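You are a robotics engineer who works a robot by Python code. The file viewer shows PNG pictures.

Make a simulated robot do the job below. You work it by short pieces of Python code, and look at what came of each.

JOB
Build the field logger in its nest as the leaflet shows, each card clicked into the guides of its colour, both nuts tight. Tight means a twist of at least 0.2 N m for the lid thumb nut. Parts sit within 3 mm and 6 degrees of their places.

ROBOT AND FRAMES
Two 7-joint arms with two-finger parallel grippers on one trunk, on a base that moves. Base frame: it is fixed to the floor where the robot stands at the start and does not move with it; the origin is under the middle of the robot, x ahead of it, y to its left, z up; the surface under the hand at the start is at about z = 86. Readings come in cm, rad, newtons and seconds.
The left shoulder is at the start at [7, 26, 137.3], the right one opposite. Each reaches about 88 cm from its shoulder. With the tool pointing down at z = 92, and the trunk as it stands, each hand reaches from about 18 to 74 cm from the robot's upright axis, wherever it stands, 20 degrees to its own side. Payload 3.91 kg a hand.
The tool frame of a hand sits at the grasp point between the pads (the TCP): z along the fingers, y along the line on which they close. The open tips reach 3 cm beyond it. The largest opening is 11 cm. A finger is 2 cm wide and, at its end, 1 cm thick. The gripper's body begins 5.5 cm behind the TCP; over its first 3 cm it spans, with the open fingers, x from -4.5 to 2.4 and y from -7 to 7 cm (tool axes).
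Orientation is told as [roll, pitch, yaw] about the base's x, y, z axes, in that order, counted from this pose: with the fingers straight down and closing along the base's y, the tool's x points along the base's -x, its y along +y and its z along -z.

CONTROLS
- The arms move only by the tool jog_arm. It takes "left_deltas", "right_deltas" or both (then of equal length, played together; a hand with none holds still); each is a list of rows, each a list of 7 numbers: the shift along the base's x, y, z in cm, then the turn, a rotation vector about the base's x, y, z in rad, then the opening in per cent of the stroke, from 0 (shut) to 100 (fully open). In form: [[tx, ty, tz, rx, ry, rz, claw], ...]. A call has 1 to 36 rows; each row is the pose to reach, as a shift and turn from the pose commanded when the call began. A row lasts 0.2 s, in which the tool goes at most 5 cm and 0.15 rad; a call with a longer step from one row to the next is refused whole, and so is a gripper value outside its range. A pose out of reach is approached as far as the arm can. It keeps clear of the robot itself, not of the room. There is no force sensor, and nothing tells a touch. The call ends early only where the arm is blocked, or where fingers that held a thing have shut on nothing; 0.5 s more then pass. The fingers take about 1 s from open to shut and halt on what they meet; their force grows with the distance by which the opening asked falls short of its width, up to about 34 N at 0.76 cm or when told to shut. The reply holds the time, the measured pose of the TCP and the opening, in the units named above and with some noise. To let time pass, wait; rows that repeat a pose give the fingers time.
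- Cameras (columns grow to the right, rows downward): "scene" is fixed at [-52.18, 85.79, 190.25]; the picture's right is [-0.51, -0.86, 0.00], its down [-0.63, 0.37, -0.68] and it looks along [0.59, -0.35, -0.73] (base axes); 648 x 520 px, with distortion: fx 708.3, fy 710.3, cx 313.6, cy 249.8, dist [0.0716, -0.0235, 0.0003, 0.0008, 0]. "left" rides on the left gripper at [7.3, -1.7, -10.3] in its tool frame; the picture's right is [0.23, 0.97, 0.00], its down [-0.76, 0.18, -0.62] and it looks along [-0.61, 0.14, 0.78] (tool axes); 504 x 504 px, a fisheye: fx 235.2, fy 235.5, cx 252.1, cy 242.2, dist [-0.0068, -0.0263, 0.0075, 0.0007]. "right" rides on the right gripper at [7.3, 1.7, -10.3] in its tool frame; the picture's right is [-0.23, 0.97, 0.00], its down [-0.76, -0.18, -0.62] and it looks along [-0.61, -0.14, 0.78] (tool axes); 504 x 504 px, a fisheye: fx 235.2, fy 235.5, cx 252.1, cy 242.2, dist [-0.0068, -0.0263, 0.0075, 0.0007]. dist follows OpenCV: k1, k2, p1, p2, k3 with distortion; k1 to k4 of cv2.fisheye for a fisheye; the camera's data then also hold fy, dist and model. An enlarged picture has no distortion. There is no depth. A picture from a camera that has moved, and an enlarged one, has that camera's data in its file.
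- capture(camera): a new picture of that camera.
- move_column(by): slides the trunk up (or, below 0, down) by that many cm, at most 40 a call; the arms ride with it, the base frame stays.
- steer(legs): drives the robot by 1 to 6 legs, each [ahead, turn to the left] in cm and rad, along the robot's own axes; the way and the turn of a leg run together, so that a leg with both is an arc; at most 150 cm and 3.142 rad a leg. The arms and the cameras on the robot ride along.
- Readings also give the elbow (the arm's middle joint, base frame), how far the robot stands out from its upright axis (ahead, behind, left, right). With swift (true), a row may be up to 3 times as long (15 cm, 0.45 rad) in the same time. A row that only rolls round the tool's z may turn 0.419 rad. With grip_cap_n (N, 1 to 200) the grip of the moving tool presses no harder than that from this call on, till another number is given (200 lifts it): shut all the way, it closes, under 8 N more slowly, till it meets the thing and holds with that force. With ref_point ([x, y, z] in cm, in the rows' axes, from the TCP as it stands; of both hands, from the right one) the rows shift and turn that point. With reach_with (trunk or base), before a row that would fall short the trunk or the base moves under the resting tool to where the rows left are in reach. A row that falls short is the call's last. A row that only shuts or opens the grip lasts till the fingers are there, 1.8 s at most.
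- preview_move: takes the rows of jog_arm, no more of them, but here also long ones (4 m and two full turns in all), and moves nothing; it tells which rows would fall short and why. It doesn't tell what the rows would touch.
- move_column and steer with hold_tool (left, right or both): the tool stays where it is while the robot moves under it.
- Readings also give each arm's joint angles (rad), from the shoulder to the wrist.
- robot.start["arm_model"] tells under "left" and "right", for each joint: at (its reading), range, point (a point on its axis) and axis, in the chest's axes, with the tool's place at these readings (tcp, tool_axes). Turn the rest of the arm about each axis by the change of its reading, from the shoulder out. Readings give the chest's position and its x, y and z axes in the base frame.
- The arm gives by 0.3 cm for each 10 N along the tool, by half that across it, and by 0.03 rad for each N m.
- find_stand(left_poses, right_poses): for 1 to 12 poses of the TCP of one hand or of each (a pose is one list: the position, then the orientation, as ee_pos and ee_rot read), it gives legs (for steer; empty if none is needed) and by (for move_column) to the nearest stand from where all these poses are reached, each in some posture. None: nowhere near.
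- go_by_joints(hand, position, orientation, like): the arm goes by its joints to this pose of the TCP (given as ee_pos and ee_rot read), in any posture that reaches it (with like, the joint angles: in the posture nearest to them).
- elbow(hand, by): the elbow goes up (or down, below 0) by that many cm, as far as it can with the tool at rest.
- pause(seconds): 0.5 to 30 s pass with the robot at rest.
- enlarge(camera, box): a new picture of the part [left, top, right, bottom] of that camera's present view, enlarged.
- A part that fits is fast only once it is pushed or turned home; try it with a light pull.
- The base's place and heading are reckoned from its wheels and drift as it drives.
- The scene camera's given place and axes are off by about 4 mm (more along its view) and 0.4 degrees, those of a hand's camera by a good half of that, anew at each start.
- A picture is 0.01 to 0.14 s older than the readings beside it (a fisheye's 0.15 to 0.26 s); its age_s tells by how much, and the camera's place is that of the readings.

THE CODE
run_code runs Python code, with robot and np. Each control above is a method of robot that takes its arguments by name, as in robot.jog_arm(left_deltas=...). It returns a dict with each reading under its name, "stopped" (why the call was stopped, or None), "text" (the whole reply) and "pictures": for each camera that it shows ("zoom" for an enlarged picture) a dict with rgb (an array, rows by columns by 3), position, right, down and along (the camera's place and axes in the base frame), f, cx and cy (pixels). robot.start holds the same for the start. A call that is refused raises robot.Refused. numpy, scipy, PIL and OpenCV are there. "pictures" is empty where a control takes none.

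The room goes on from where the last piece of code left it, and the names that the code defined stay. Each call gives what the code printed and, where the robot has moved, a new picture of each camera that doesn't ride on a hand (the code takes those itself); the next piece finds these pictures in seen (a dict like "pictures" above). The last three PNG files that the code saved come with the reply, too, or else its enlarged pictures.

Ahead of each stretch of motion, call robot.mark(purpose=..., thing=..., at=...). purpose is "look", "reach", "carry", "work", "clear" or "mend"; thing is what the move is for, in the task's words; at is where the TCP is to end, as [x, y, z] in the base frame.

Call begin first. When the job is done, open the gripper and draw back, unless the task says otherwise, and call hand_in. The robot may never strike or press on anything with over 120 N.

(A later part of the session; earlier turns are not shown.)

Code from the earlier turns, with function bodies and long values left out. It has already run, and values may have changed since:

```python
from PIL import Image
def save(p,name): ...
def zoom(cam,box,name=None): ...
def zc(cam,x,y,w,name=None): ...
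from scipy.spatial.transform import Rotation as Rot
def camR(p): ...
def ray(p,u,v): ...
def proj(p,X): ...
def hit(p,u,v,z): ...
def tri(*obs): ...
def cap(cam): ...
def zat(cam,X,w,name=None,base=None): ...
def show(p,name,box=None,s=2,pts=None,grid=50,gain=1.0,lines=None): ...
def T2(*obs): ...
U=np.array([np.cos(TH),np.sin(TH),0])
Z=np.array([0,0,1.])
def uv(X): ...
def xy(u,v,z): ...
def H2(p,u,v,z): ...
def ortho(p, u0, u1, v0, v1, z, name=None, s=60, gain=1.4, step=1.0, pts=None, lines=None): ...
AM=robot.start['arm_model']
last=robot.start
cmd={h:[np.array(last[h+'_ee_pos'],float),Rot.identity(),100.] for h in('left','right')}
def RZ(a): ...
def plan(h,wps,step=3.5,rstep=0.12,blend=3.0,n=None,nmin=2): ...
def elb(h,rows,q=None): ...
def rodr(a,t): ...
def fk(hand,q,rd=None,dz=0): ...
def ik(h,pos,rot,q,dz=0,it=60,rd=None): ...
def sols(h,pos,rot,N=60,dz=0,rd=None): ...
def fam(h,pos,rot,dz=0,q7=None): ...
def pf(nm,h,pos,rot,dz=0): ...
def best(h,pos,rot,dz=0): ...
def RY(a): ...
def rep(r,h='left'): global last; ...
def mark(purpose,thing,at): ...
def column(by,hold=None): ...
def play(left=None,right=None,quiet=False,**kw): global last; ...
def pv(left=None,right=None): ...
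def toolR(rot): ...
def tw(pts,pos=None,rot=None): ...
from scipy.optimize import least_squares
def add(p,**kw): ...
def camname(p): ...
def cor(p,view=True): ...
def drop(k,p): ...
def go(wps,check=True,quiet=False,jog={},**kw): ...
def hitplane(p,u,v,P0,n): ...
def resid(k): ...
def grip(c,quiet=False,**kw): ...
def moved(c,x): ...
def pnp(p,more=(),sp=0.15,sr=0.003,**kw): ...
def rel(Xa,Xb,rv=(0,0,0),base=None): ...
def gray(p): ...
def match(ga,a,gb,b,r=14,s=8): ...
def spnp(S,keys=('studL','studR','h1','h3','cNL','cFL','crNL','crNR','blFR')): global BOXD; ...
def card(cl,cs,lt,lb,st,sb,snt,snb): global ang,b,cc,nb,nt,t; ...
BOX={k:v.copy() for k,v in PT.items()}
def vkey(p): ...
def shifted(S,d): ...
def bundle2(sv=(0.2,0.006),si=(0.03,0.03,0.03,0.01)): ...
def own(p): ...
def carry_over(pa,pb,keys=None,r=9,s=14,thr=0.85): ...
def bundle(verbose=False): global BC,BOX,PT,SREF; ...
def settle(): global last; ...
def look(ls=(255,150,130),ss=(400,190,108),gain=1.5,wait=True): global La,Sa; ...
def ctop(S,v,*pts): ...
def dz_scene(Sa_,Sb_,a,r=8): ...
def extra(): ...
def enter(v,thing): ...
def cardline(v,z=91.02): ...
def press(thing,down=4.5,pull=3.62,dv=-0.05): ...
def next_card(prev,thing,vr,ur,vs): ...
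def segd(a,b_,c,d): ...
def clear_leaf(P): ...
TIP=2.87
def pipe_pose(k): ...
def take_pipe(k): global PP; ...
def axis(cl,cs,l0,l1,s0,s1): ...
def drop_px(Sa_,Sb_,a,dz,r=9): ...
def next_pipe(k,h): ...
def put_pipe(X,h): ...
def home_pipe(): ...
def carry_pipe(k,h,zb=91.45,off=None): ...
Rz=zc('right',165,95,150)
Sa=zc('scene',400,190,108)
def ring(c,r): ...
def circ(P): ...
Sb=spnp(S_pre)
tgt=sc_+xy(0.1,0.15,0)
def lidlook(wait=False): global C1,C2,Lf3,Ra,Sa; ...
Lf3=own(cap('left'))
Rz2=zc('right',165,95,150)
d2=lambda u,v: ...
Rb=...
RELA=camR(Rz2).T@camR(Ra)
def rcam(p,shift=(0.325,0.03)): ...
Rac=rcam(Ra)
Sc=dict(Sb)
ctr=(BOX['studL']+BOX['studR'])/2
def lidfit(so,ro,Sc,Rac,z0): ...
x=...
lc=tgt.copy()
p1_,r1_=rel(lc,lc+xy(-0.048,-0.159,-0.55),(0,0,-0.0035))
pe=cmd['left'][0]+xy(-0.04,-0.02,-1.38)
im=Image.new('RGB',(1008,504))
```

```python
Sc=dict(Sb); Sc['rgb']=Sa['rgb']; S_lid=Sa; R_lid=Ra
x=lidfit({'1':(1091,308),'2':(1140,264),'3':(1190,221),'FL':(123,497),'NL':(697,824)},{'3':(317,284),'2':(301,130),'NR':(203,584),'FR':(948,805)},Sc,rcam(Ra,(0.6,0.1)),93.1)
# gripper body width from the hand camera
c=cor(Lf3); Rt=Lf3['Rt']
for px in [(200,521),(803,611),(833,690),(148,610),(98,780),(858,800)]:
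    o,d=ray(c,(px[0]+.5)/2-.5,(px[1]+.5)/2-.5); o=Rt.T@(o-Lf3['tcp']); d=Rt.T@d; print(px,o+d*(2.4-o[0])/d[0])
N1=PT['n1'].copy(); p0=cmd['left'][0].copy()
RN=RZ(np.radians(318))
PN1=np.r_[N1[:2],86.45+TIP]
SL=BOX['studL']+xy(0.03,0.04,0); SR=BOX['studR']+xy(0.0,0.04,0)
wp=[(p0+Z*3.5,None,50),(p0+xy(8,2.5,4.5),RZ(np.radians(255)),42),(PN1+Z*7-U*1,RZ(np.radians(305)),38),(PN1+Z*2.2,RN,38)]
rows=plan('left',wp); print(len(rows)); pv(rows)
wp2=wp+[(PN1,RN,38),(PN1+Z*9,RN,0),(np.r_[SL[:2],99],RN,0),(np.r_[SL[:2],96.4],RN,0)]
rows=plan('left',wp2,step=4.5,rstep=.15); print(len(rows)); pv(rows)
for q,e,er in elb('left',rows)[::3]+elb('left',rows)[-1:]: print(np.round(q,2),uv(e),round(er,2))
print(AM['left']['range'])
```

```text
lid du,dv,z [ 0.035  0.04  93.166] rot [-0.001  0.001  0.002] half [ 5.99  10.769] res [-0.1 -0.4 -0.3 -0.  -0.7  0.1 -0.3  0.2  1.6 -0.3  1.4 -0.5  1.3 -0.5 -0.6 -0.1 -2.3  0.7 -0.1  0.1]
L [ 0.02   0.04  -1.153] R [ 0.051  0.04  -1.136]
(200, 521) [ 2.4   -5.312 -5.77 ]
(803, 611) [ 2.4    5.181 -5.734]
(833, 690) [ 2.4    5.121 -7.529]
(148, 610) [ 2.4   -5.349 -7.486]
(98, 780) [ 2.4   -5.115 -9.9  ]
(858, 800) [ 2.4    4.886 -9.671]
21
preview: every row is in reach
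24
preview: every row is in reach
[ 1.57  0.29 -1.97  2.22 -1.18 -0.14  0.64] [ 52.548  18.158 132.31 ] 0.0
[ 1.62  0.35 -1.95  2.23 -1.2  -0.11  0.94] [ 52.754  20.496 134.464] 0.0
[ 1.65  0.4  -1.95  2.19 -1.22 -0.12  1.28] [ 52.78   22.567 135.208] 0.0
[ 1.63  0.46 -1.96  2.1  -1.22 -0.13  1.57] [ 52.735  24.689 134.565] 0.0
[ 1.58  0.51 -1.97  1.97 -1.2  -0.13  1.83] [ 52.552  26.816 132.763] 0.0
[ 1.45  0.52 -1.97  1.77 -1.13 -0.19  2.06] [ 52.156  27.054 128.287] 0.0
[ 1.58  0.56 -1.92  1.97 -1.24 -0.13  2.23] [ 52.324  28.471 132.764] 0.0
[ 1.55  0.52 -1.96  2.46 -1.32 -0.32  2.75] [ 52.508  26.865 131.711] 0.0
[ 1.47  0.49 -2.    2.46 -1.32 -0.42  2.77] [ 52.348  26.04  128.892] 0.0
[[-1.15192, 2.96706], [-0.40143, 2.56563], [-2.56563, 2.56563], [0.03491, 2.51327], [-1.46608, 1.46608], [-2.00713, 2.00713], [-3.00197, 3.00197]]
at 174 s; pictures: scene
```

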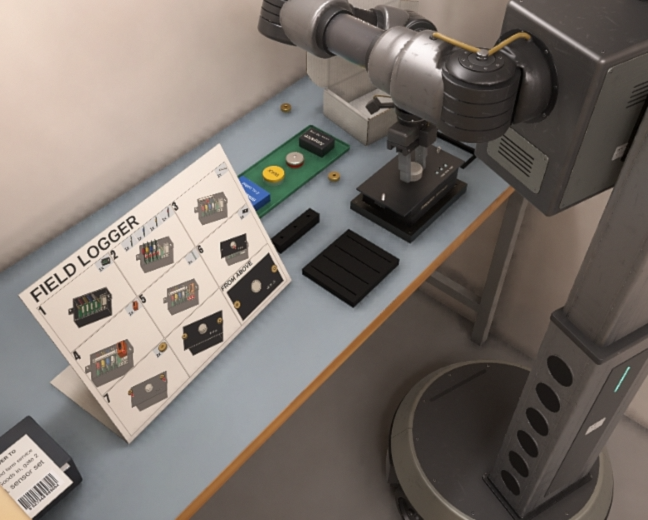

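```python
mark('clear','lid',p0+Z*3.7)
play([[0,0,0.15,0,0,0,0],[0,0,0.15,0,0,0,50],[0,0,0.15,0,0,0,50]])
assert last['left_opening']>4.8
mark('reach','thumb nut',PN1)
go(wp)
settle()
La=own(zc('left',255,190,110)); Sa=zc('scene',334,172,54); show(La,'a.png',gain=1.3); show(Sa,'b.png',gain=1.3)
```

```text
stopped None | t 175.2 | uv [36.31   0.484 96.42 ] cmd [36.188  0.609 96.449] rot [-0.004, -0.121, -2.819] cmd [ 0.    -0.12  -2.821] open 5.53
   q [1.529, 0.283, -1.986, 2.189, -1.169, -0.176, 0.606] elbow [ 52.347  18.002 130.89 ] chest [0.01, 0.0, 133.67]
    left joints allow a turn about the tool's z of [3.491, -2.443]
stopped None | t 179.9 | uv [52.205  5.951 91.53 ] cmd [52.179  5.949 91.52 ] rot [0.001, 0.0, -0.734] cmd [ 0.     0.    -0.733] open 4.33
   q [1.445, 0.515, -1.974, 1.766, -1.133, -0.194, 2.068] elbow [ 52.251  27.084 128.25 ] chest [0.06, -0.08, 133.88]
    left joints allow a turn about the tool's z of [5.236, -1.047]
at [52.209  5.929 91.5  ] cmd [52.179  5.949 91.52 ] open 4.33 rot [0.0, 0.0, -0.737]
at 180 s; pictures: scene, a.png, b.png
```

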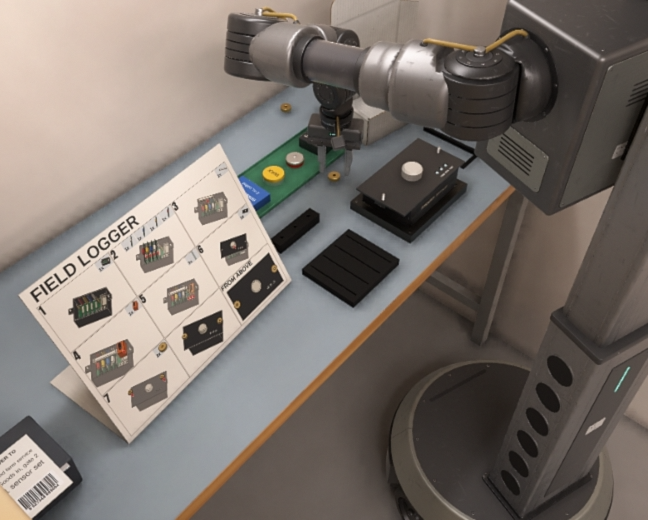

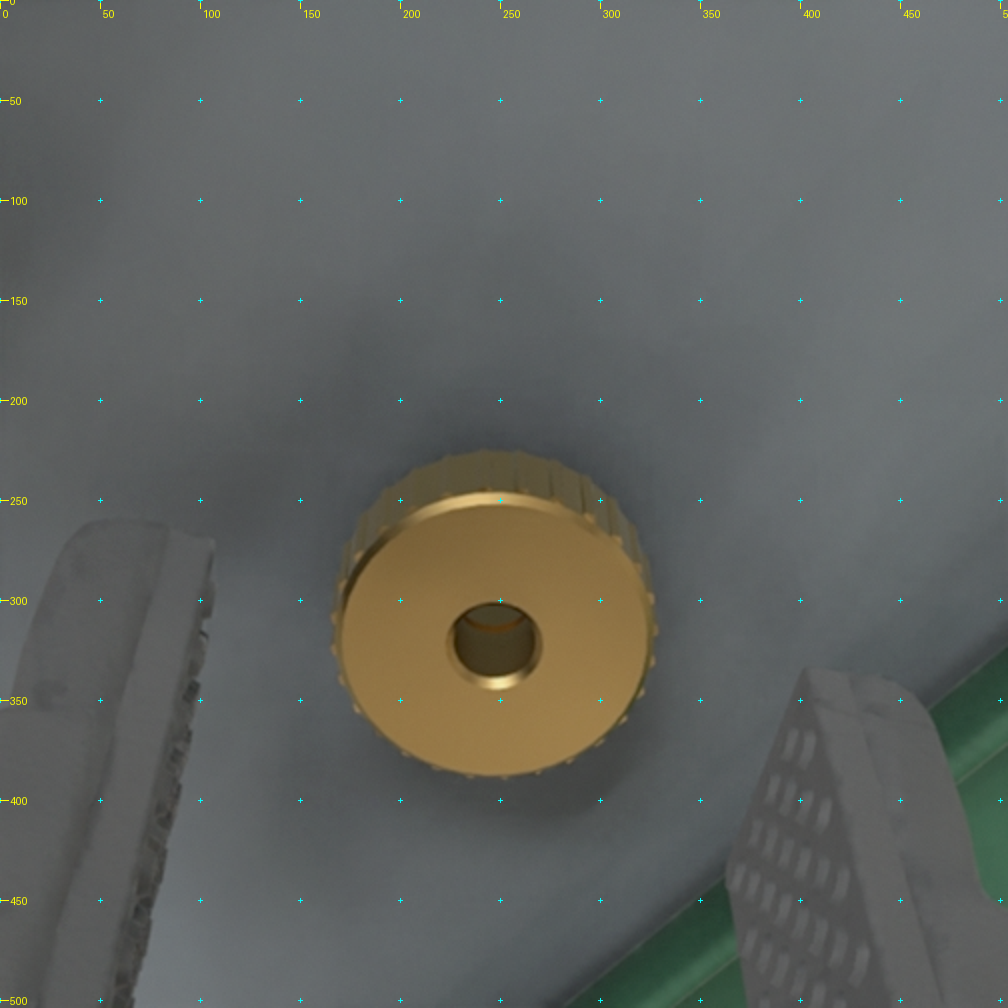

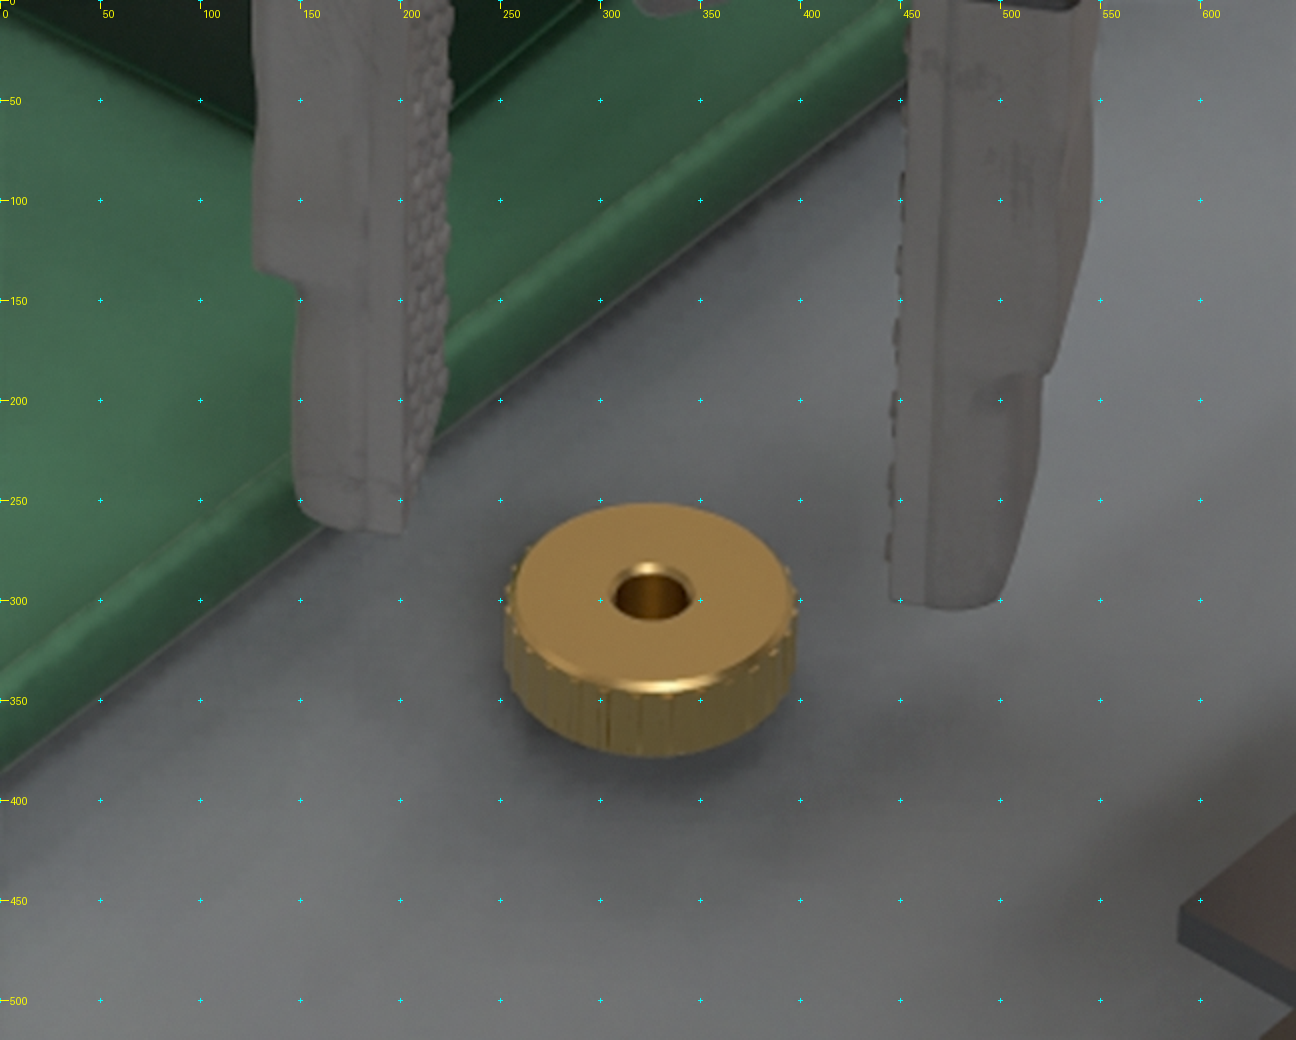

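```python
Rn=zc('right',250,45,60); show(Rn,'c.png',gain=1.3)
c,r=circ([H2(Sa,*p,87.3) for p in [(517,595),(652,503),(790,595),(652,683)]]); print('scene',uv(c),r)
c,r=circ([H2(Sa,*p,87.2) for p in [(507,603),(797,603),(652,693)]]); print('scene',uv(c),r)
for z in (86.3,86.4,86.5,86.6):
    c,r=circ([H2(Sa,*p,z) for p in [(504,655),(794,665),(652,757)]]); print('scene bottom',uv(c),r)
for z in (87.1,87.2,87.3,87.4,87.5,87.6):
    c,r=circ([H2(La,*p,z) for p in [(341,640),(495,504),(647,640),(495,775)]]); print(z,uv(c),r, La['Rt'].T@(c-La['tcp']))
print('right TCP',proj(cor(cap('right')),N1))
show(cor(Sa),'b.png',gain=1.3,pts=tw([[a,b,TIP] for a in(-.95,.95) for b in(-2.165,2.165)],cmd['left'][0],cmd['left'][1]))
show(cor(La),'a.png',gain=1.3,pts=tw([[a,b,TIP] for a in(-.95,0,.95) for b in(-2.165,0,2.165)],cmd['left'][0],cmd['left'][1]))
```

```text
scene [52.18  5.23 87.3 ] 1.2549506562719854
scene [52.226  5.195 87.2  ] 1.3353851815834754
scene bottom [52.323  5.09  86.3  ] 1.3399982552273382
scene bottom [52.252  5.179 86.4  ] 1.338709175615817
scene bottom [52.18   5.268 86.5  ] 1.3374200960055387
scene bottom [52.108  5.358 86.6  ] 1.3361310163952307
87.1 [52.636  5.673 87.1  ] 1.2887884667879164 [-0.464  0.262  4.42 ]
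87.2 [52.598  5.712 87.2  ] 1.2800314751483657 [-0.41   0.249  4.32 ]
87.3 [52.56   5.752 87.3  ] 1.2712744835107197 [-0.357  0.235  4.22 ]
87.4 [52.523  5.792 87.4  ] 1.2625174918726318 [-0.304  0.222  4.12 ]
87.5 [52.485  5.832 87.5  ] 1.2537605002327104 [-0.251  0.208  4.02 ]
87.6 [52.447  5.871 87.6  ] 1.2450035085966689 [-0.198  0.195  3.92 ]
right TCP [[273.311  11.484]]
at 180 s; pictures: c.png, b.png, a.png
```

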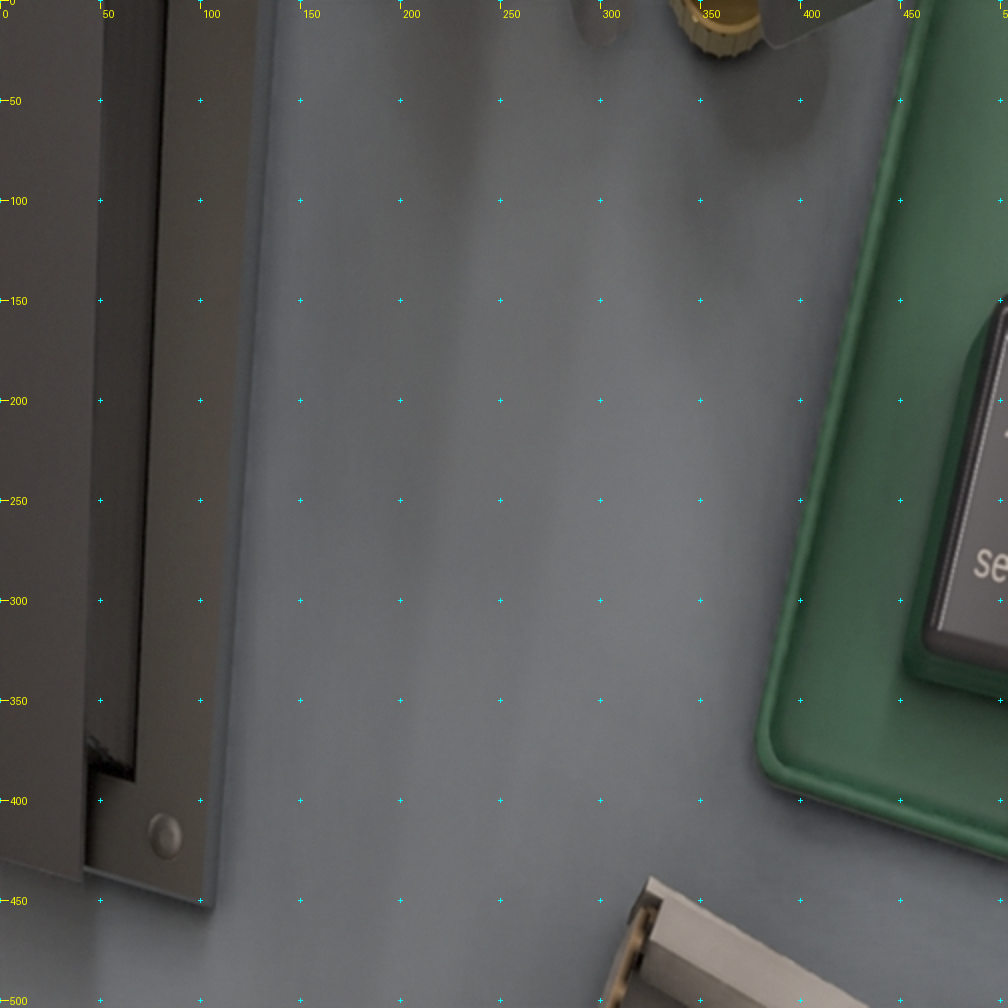

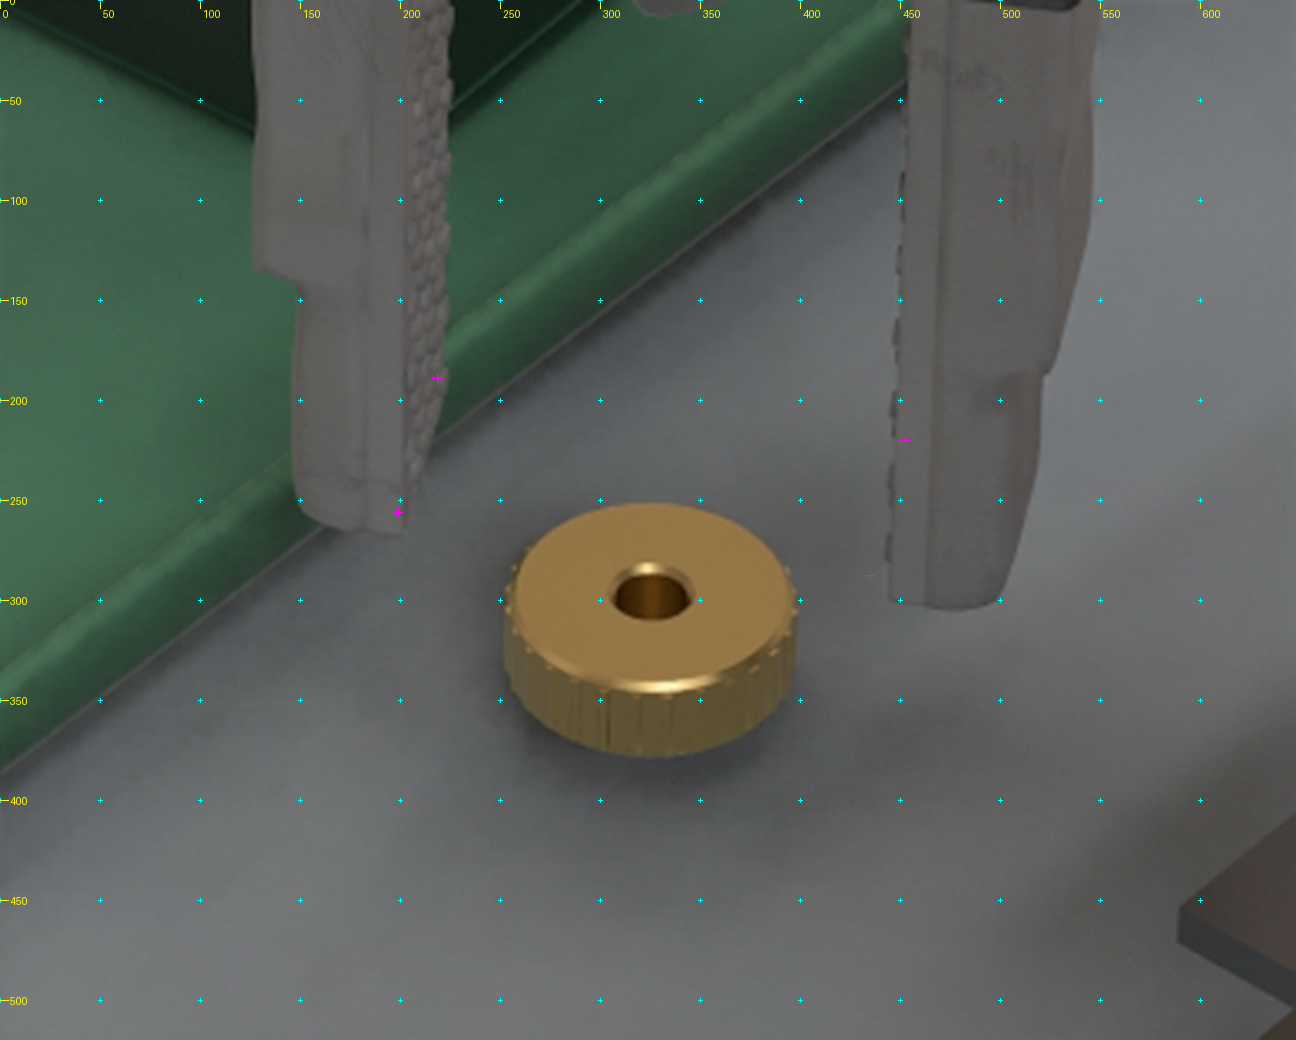

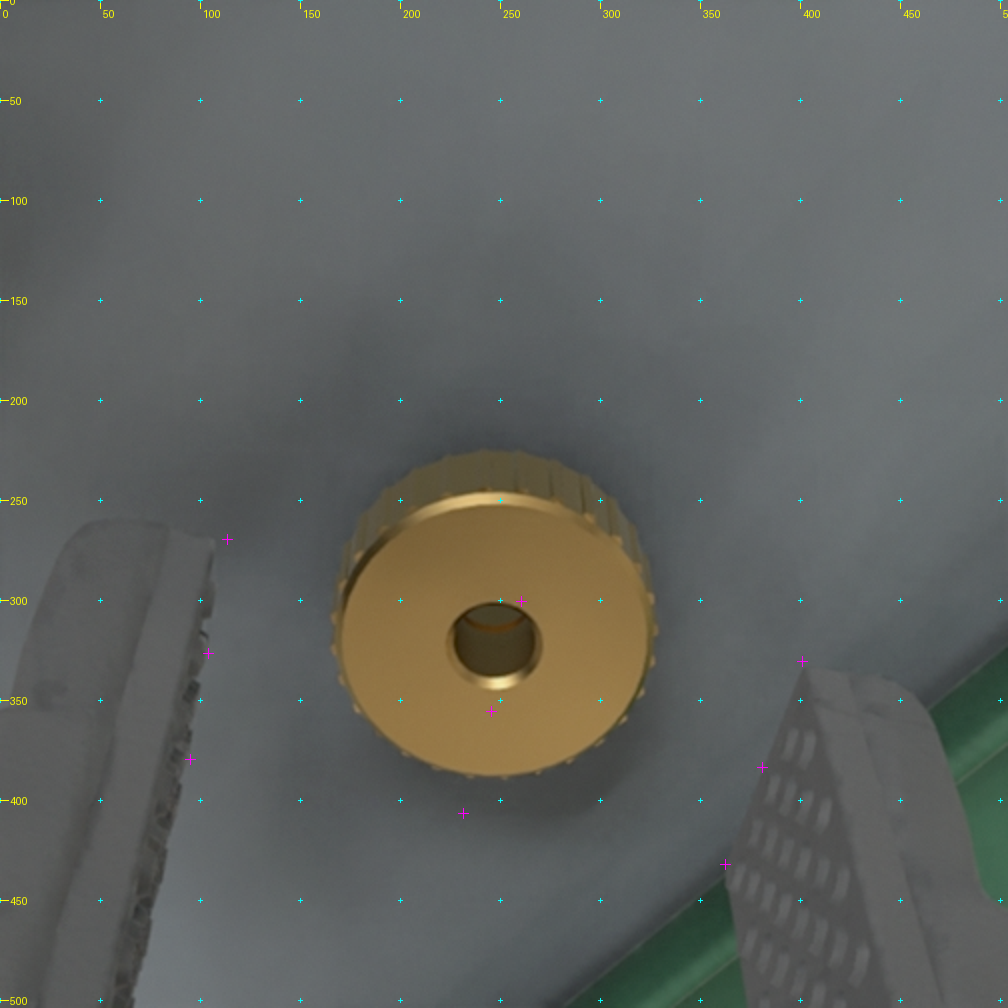

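```python
Sc_=cor(Sa); Lc=cor(La)
for z in (87.1,87.2,87.3,87.4,87.5,87.6):
    c,r=circ([H2(Lc,*p,z) for p in [(341,640),(495,504),(647,640),(495,775)]]); c2,r2=circ([H2(Sc_,*p,z) for p in [(517,595),(652,503),(790,595),(652,683)]])
    print(z,uv(c),round(r,3), La['Rt'].T@(c-La['tcp']),'| scene',uv(c2),round(r2,3),uv(H2(Sc_,652-12,593-23,z)))
```

```text
87.1 [52.398  5.755 87.1  ] 1.268 [-0.276  0.095  4.42 ] | scene [52.267  5.777 87.1  ] 1.247 [52.56   5.618 87.1  ]
87.2 [52.361  5.794 87.2  ] 1.259 [-0.222  0.082  4.32 ] | scene [52.195  5.867 87.2  ] 1.246 [52.488  5.708 87.2  ]
87.3 [52.323  5.834 87.3  ] 1.25 [-0.169  0.068  4.22 ] | scene [52.124  5.956 87.3  ] 1.245 [52.416  5.797 87.3  ]
87.4 [52.285  5.874 87.4  ] 1.242 [-0.116  0.055  4.12 ] | scene [52.052  6.046 87.4  ] 1.243 [52.344  5.887 87.4  ]
87.5 [52.247  5.914 87.5  ] 1.233 [-0.062  0.042  4.02 ] | scene [51.98   6.135 87.5  ] 1.242 [52.272  5.977 87.5  ]
87.6 [52.209  5.954 87.6  ] 1.224 [-0.009  0.028  3.92 ] | scene [51.908  6.225 87.6  ] 1.241 [52.2    6.066 87.6  ]
at 180 s; pictures: none, as the robot has not moved
```

```python
PN1=xy(52.27,5.89,86.5+TIP)
mark('reach','thumb nut',PN1)
go([(PN1,RN,33)],step=1.2)
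grip(0)
settle()
NZ=(255,195,90)
La=own(zc('left',*NZ)); Sa=zc('scene',334,172,54); show(La,'a.png',gain=1.3); show(Sa,'b.png',gain=1.3); N1g=La
```

```text
stopped None | t 181.2 | uv [52.373  5.947 89.27 ] cmd [52.27  5.89 89.37] rot [-0.002, 0.0, -0.737] cmd [ 0.     0.    -0.733] open 3.62
   q [1.401, 0.501, -1.983, 1.714, -1.101, -0.213, 2.028] elbow [ 51.934  26.547 126.94 ] chest [0.07, -0.04, 133.89]
    left joints allow a turn about the tool's z of [5.236, -1.047]
stopped None | t 182.0 | uv [52.389  5.963 89.22 ] cmd [52.27  5.89 89.37] rot [-0.002, 0.0, -0.737] cmd [ 0.     0.    -0.733] open 2.46
   q [1.401, 0.503, -1.983, 1.712, -1.1, -0.213, 2.026] elbow [ 52.205  26.382 126.85 ] chest [0.04, -0.04, 133.88]
    left joints allow a turn about the tool's z of [5.236, -1.047]
at [52.389  5.963 89.22 ] cmd [52.27  5.89 89.37] open 2.46 rot [-0.002, 0.0, -0.737]
at 183 s; pictures: scene, a.png, b.png
```

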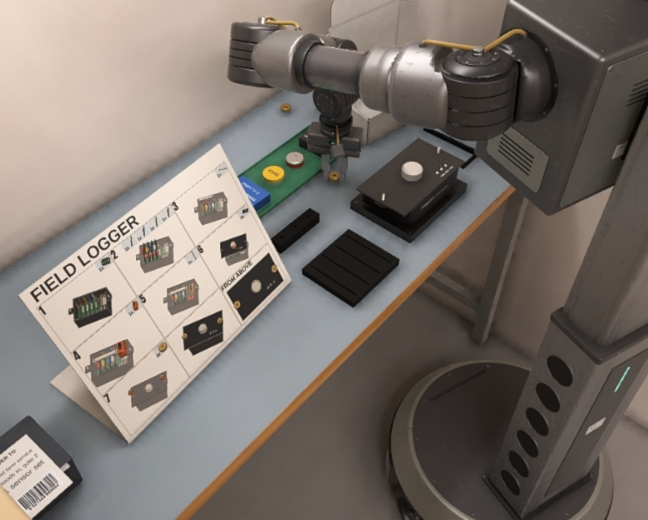

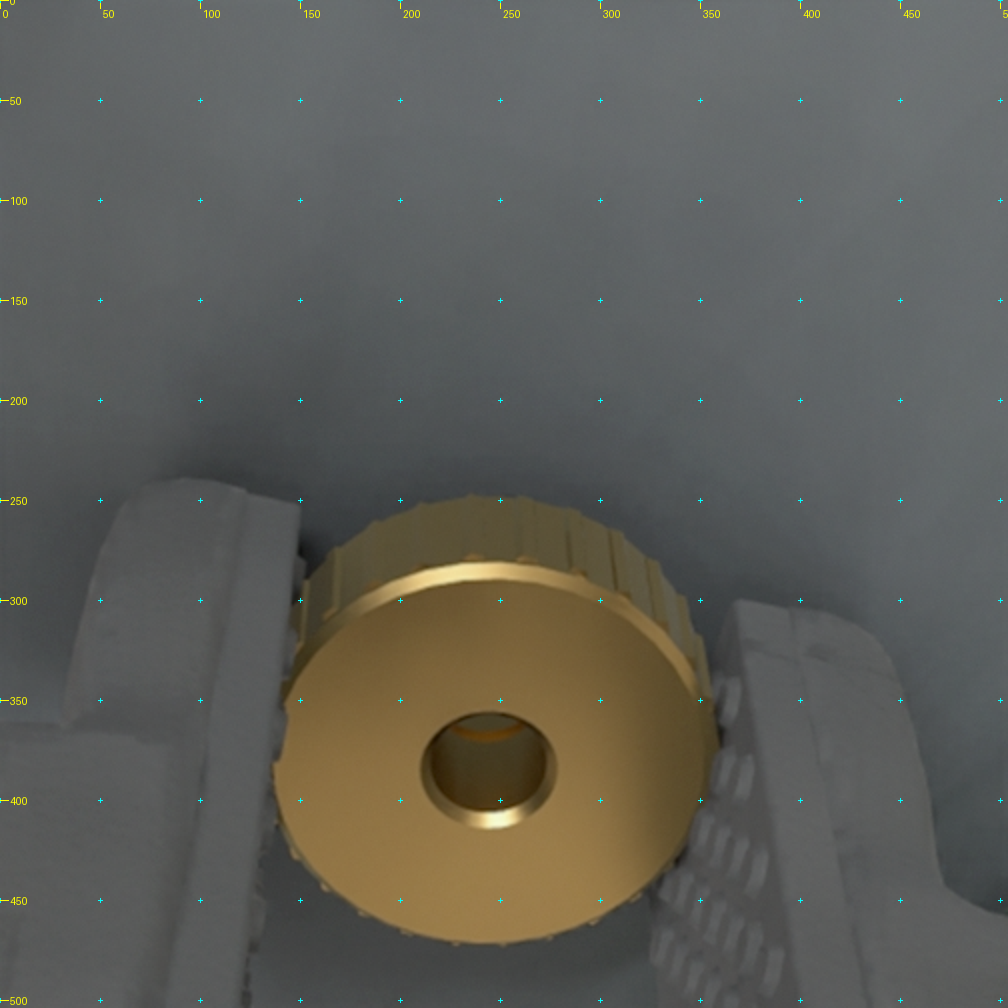

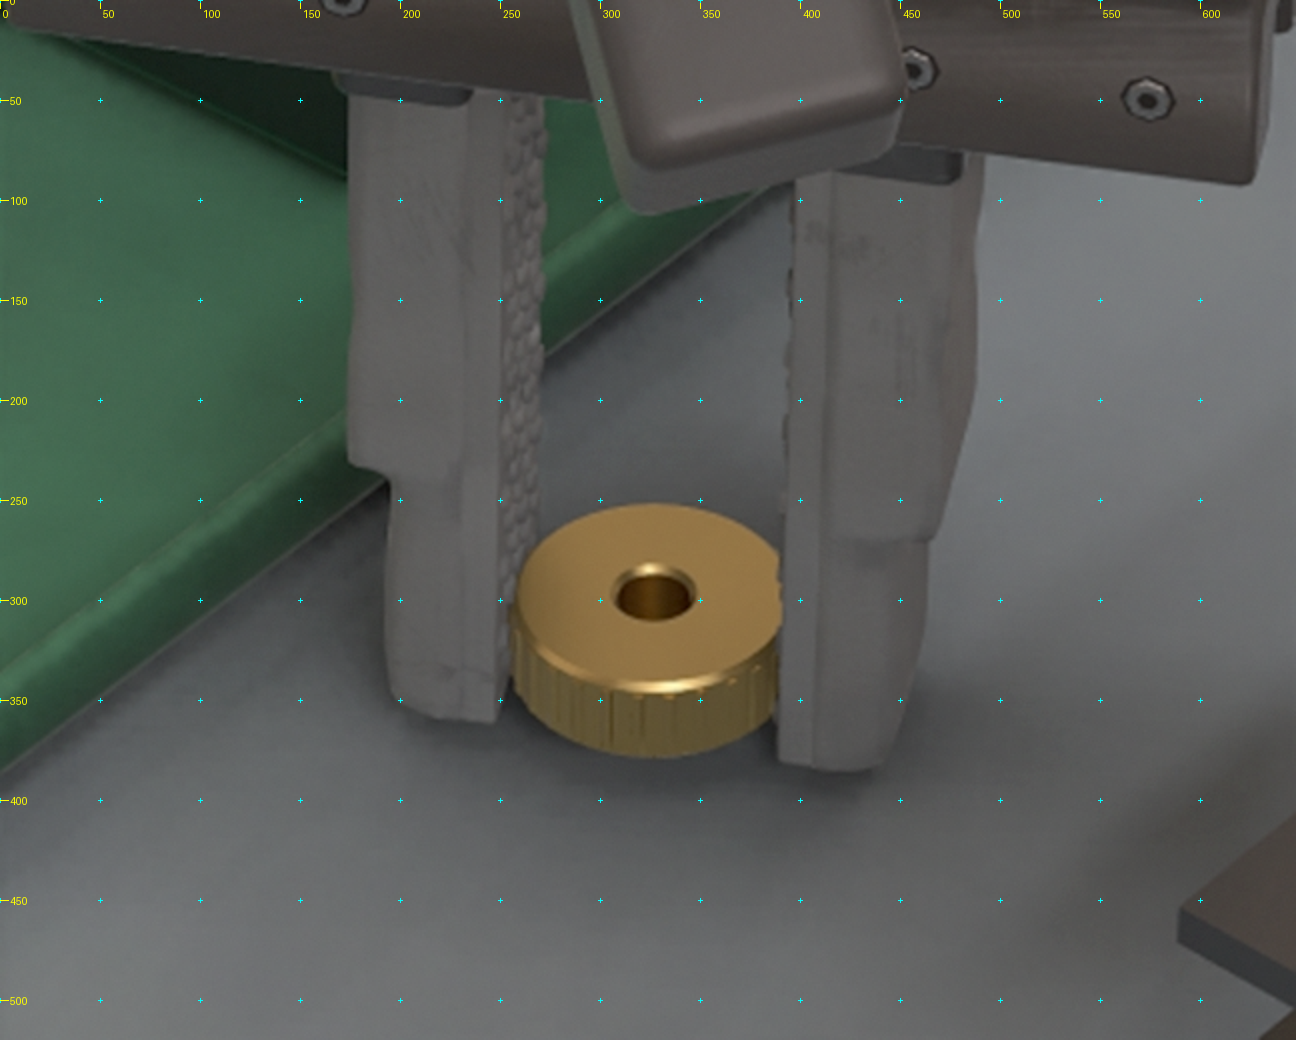

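```python
Lc=cor(La)
for z in (87.3,87.4,87.5,87.6):
    c,r=circ([H2(Lc,*p,z) for p in [(275,770),(490,579),(704,770),(490,943)]]); print(z,uv(c),r,La['Rt'].T@(c-La['tcp']))
p0=cmd['left'][0].copy()
PS=np.r_[(SL+xy(0.08,0.05,0))[:2],99.8]
wp=[(p0+Z*7,RN,0),(p0+xy(-4,1,11),RN,0),(PS+xy(3,-.7,0.6),RN,0),(PS,RN,0)]
rows=plan('left',wp,step=3.0)
for q,e,er in elb('left',rows)[-2:]: print(np.round(q,2),uv(e),round(er,2))
mark('carry','thumb nut',np.r_[PS[:2],97.0])
go(wp,step=3.0)
settle()
La=own(zc('left',*NZ)); Sa=zc('scene',385,192,54); show(La,'a.png',gain=1.3); show(Sa,'b.png',gain=1.3)
Lf=own(cap('left')); show(Lf,'c.png',gain=1.4)
```

```text
87.3 [52.315  5.828 87.3  ] 1.249220725723748 [-0.075  0.011  2.07 ]
87.4 [52.271  5.875 87.4  ] 1.238909153458415 [-0.013 -0.004  1.97 ]
87.5 [52.228  5.921 87.5  ] 1.2285975811912722 [ 0.048 -0.02   1.87 ]
87.6 [52.184  5.968 87.6  ] 1.2182860089254466 [ 0.11  -0.035  1.77 ]
[ 1.56  0.5  -1.96  2.5  -1.34 -0.32  2.8 ] [ 52.625  26.353 132.345] 0.0
[ 1.55  0.49 -1.97  2.51 -1.34 -0.34  2.84] [ 52.682  25.647 132.099] 0.68
stopped None | t 185.2 | uv [35.995 10.325 99.63 ] cmd [36.029 10.294 99.8  ] rot [0.001, 0.002, -0.737] cmd [ 0.     0.    -0.733] open 2.46
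   q [1.773, 0.347, -2.335, 2.51, -0.963, -0.405, 2.794] elbow [ 52.584  21.256 139.03 ] chest [0.01, -0.12, 133.9]
    left joints allow a turn about the tool's z of [5.76, -0.175]
at [35.941 10.227 99.68 ] cmd [36.029 10.294 99.8  ] open 2.46 rot [-0.002, 0.0, -0.737]
at 186 s; pictures: scene, a.png, b.png, c.png
```

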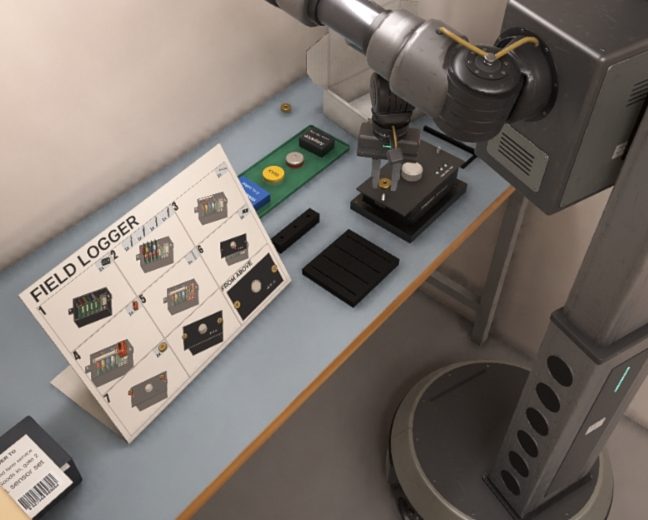

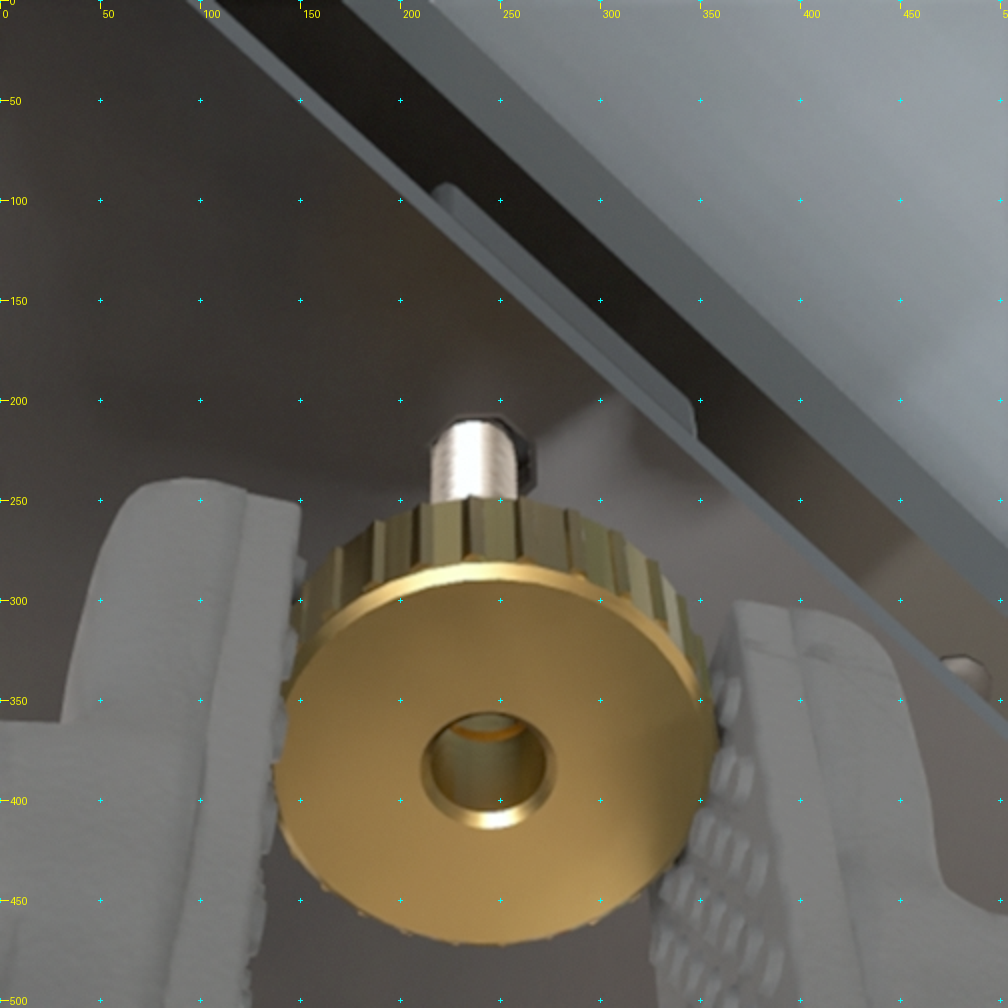

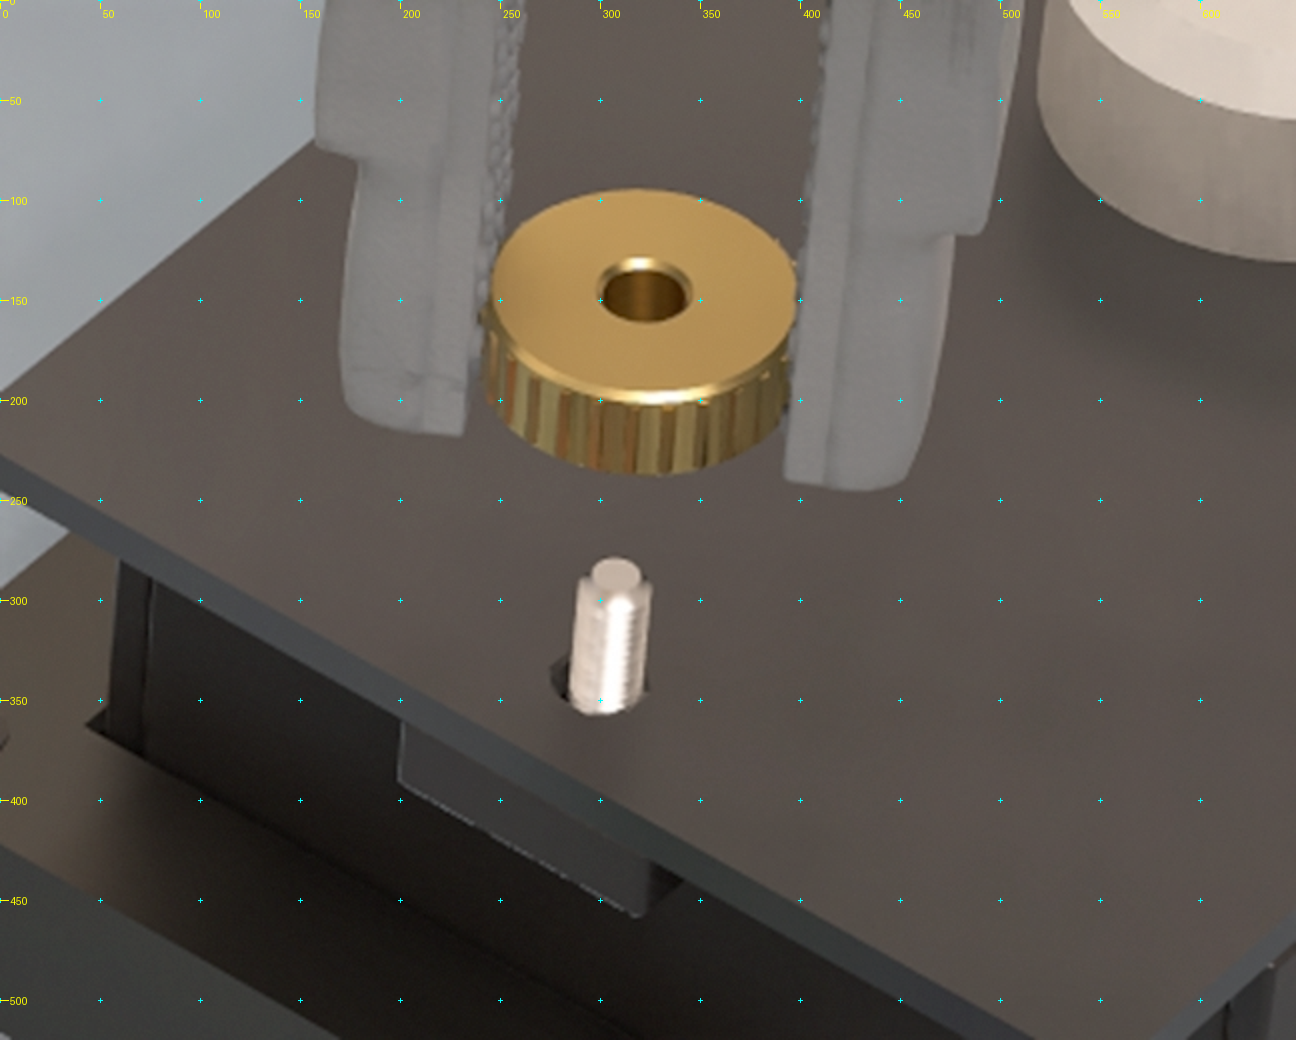

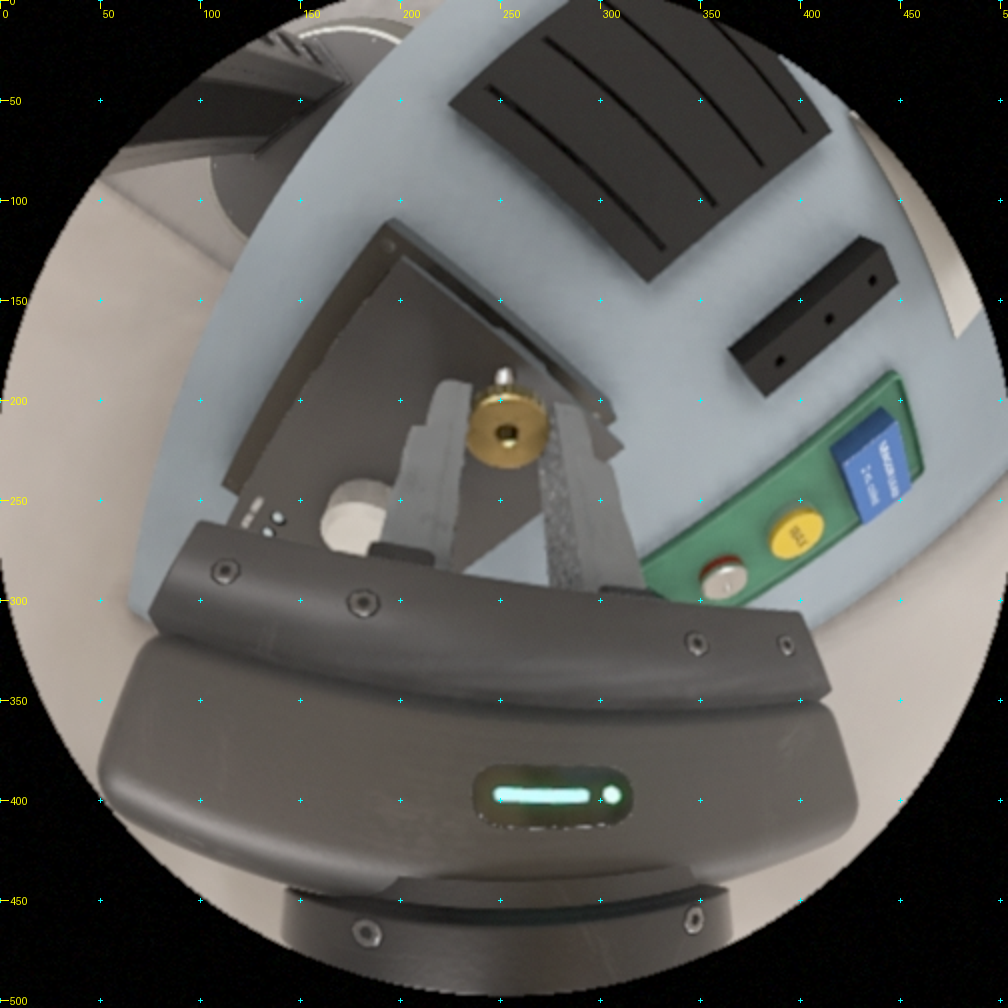

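```python
def studoff(La,Sa,nutL,studL_,nutS,studS,zt=1.97,hb=1.17,NT=None):
    Lc=cor(La); Sc_=cor(Sa)
    nt=La['tcp']+La['Rt']@[0,0,zt] if NT is None else NT
    nt=H2(Lc,*nutL,nt[2])
    ns=H2(Sc_,*nutS,nt[2]-0.15)
    P2=lambda c,X:(proj(c,X)[0]+.5)*2-.5
    f=lambda x:np.r_[(P2(Lc,nt+x-Z*hb)-studL_)/2,(P2(Sc_,ns+x)-studS)/1.5,(nt[2]+x[2]-94.45)/0.12]
    s=least_squares(f,[0,0,-3]); print('nut top',uv(nt),'in tool',La['Rt'].T@(nt-La['tcp']),'stud-nut',uv(s.x),'stud',uv(nt+s.x),'res',s.fun); return nt,s.x
nt,off=studoff(La,Sa,(489,768),(474,459),(644,289),(616,575))
```

```text
nut top [36.015 10.291 97.83 ] in tool [ 0.005 -0.011  1.97 ] stud-nut [ 0.127 -0.237 -3.397] stud [36.142 10.054 94.433] res [ 2.128  0.643  1.823  0.485 -0.14 ]
at 186 s; pictures: none, as the robot has not moved
```

```python
print(proj(cor(cap('right')),[SL,nt]))
Q1=own(zc('left',194,130,60)); Q2=own(zc('left',150,255,70))
show(cor(Q1),'a.png',gain=1.6,pts=[BOX['sNL']]); show(cor(Q2),'b.png',gain=1.6,pts=[BOX['p1'],BOX['p2']])
Q3=zc('right',185,15,40); show(Q3,'c.png',gain=1.5)
```

```text
[[189.99  -24.86 ]
 [185.608 -32.041]]
at 186 s; pictures: a.png, b.png, c.png
```

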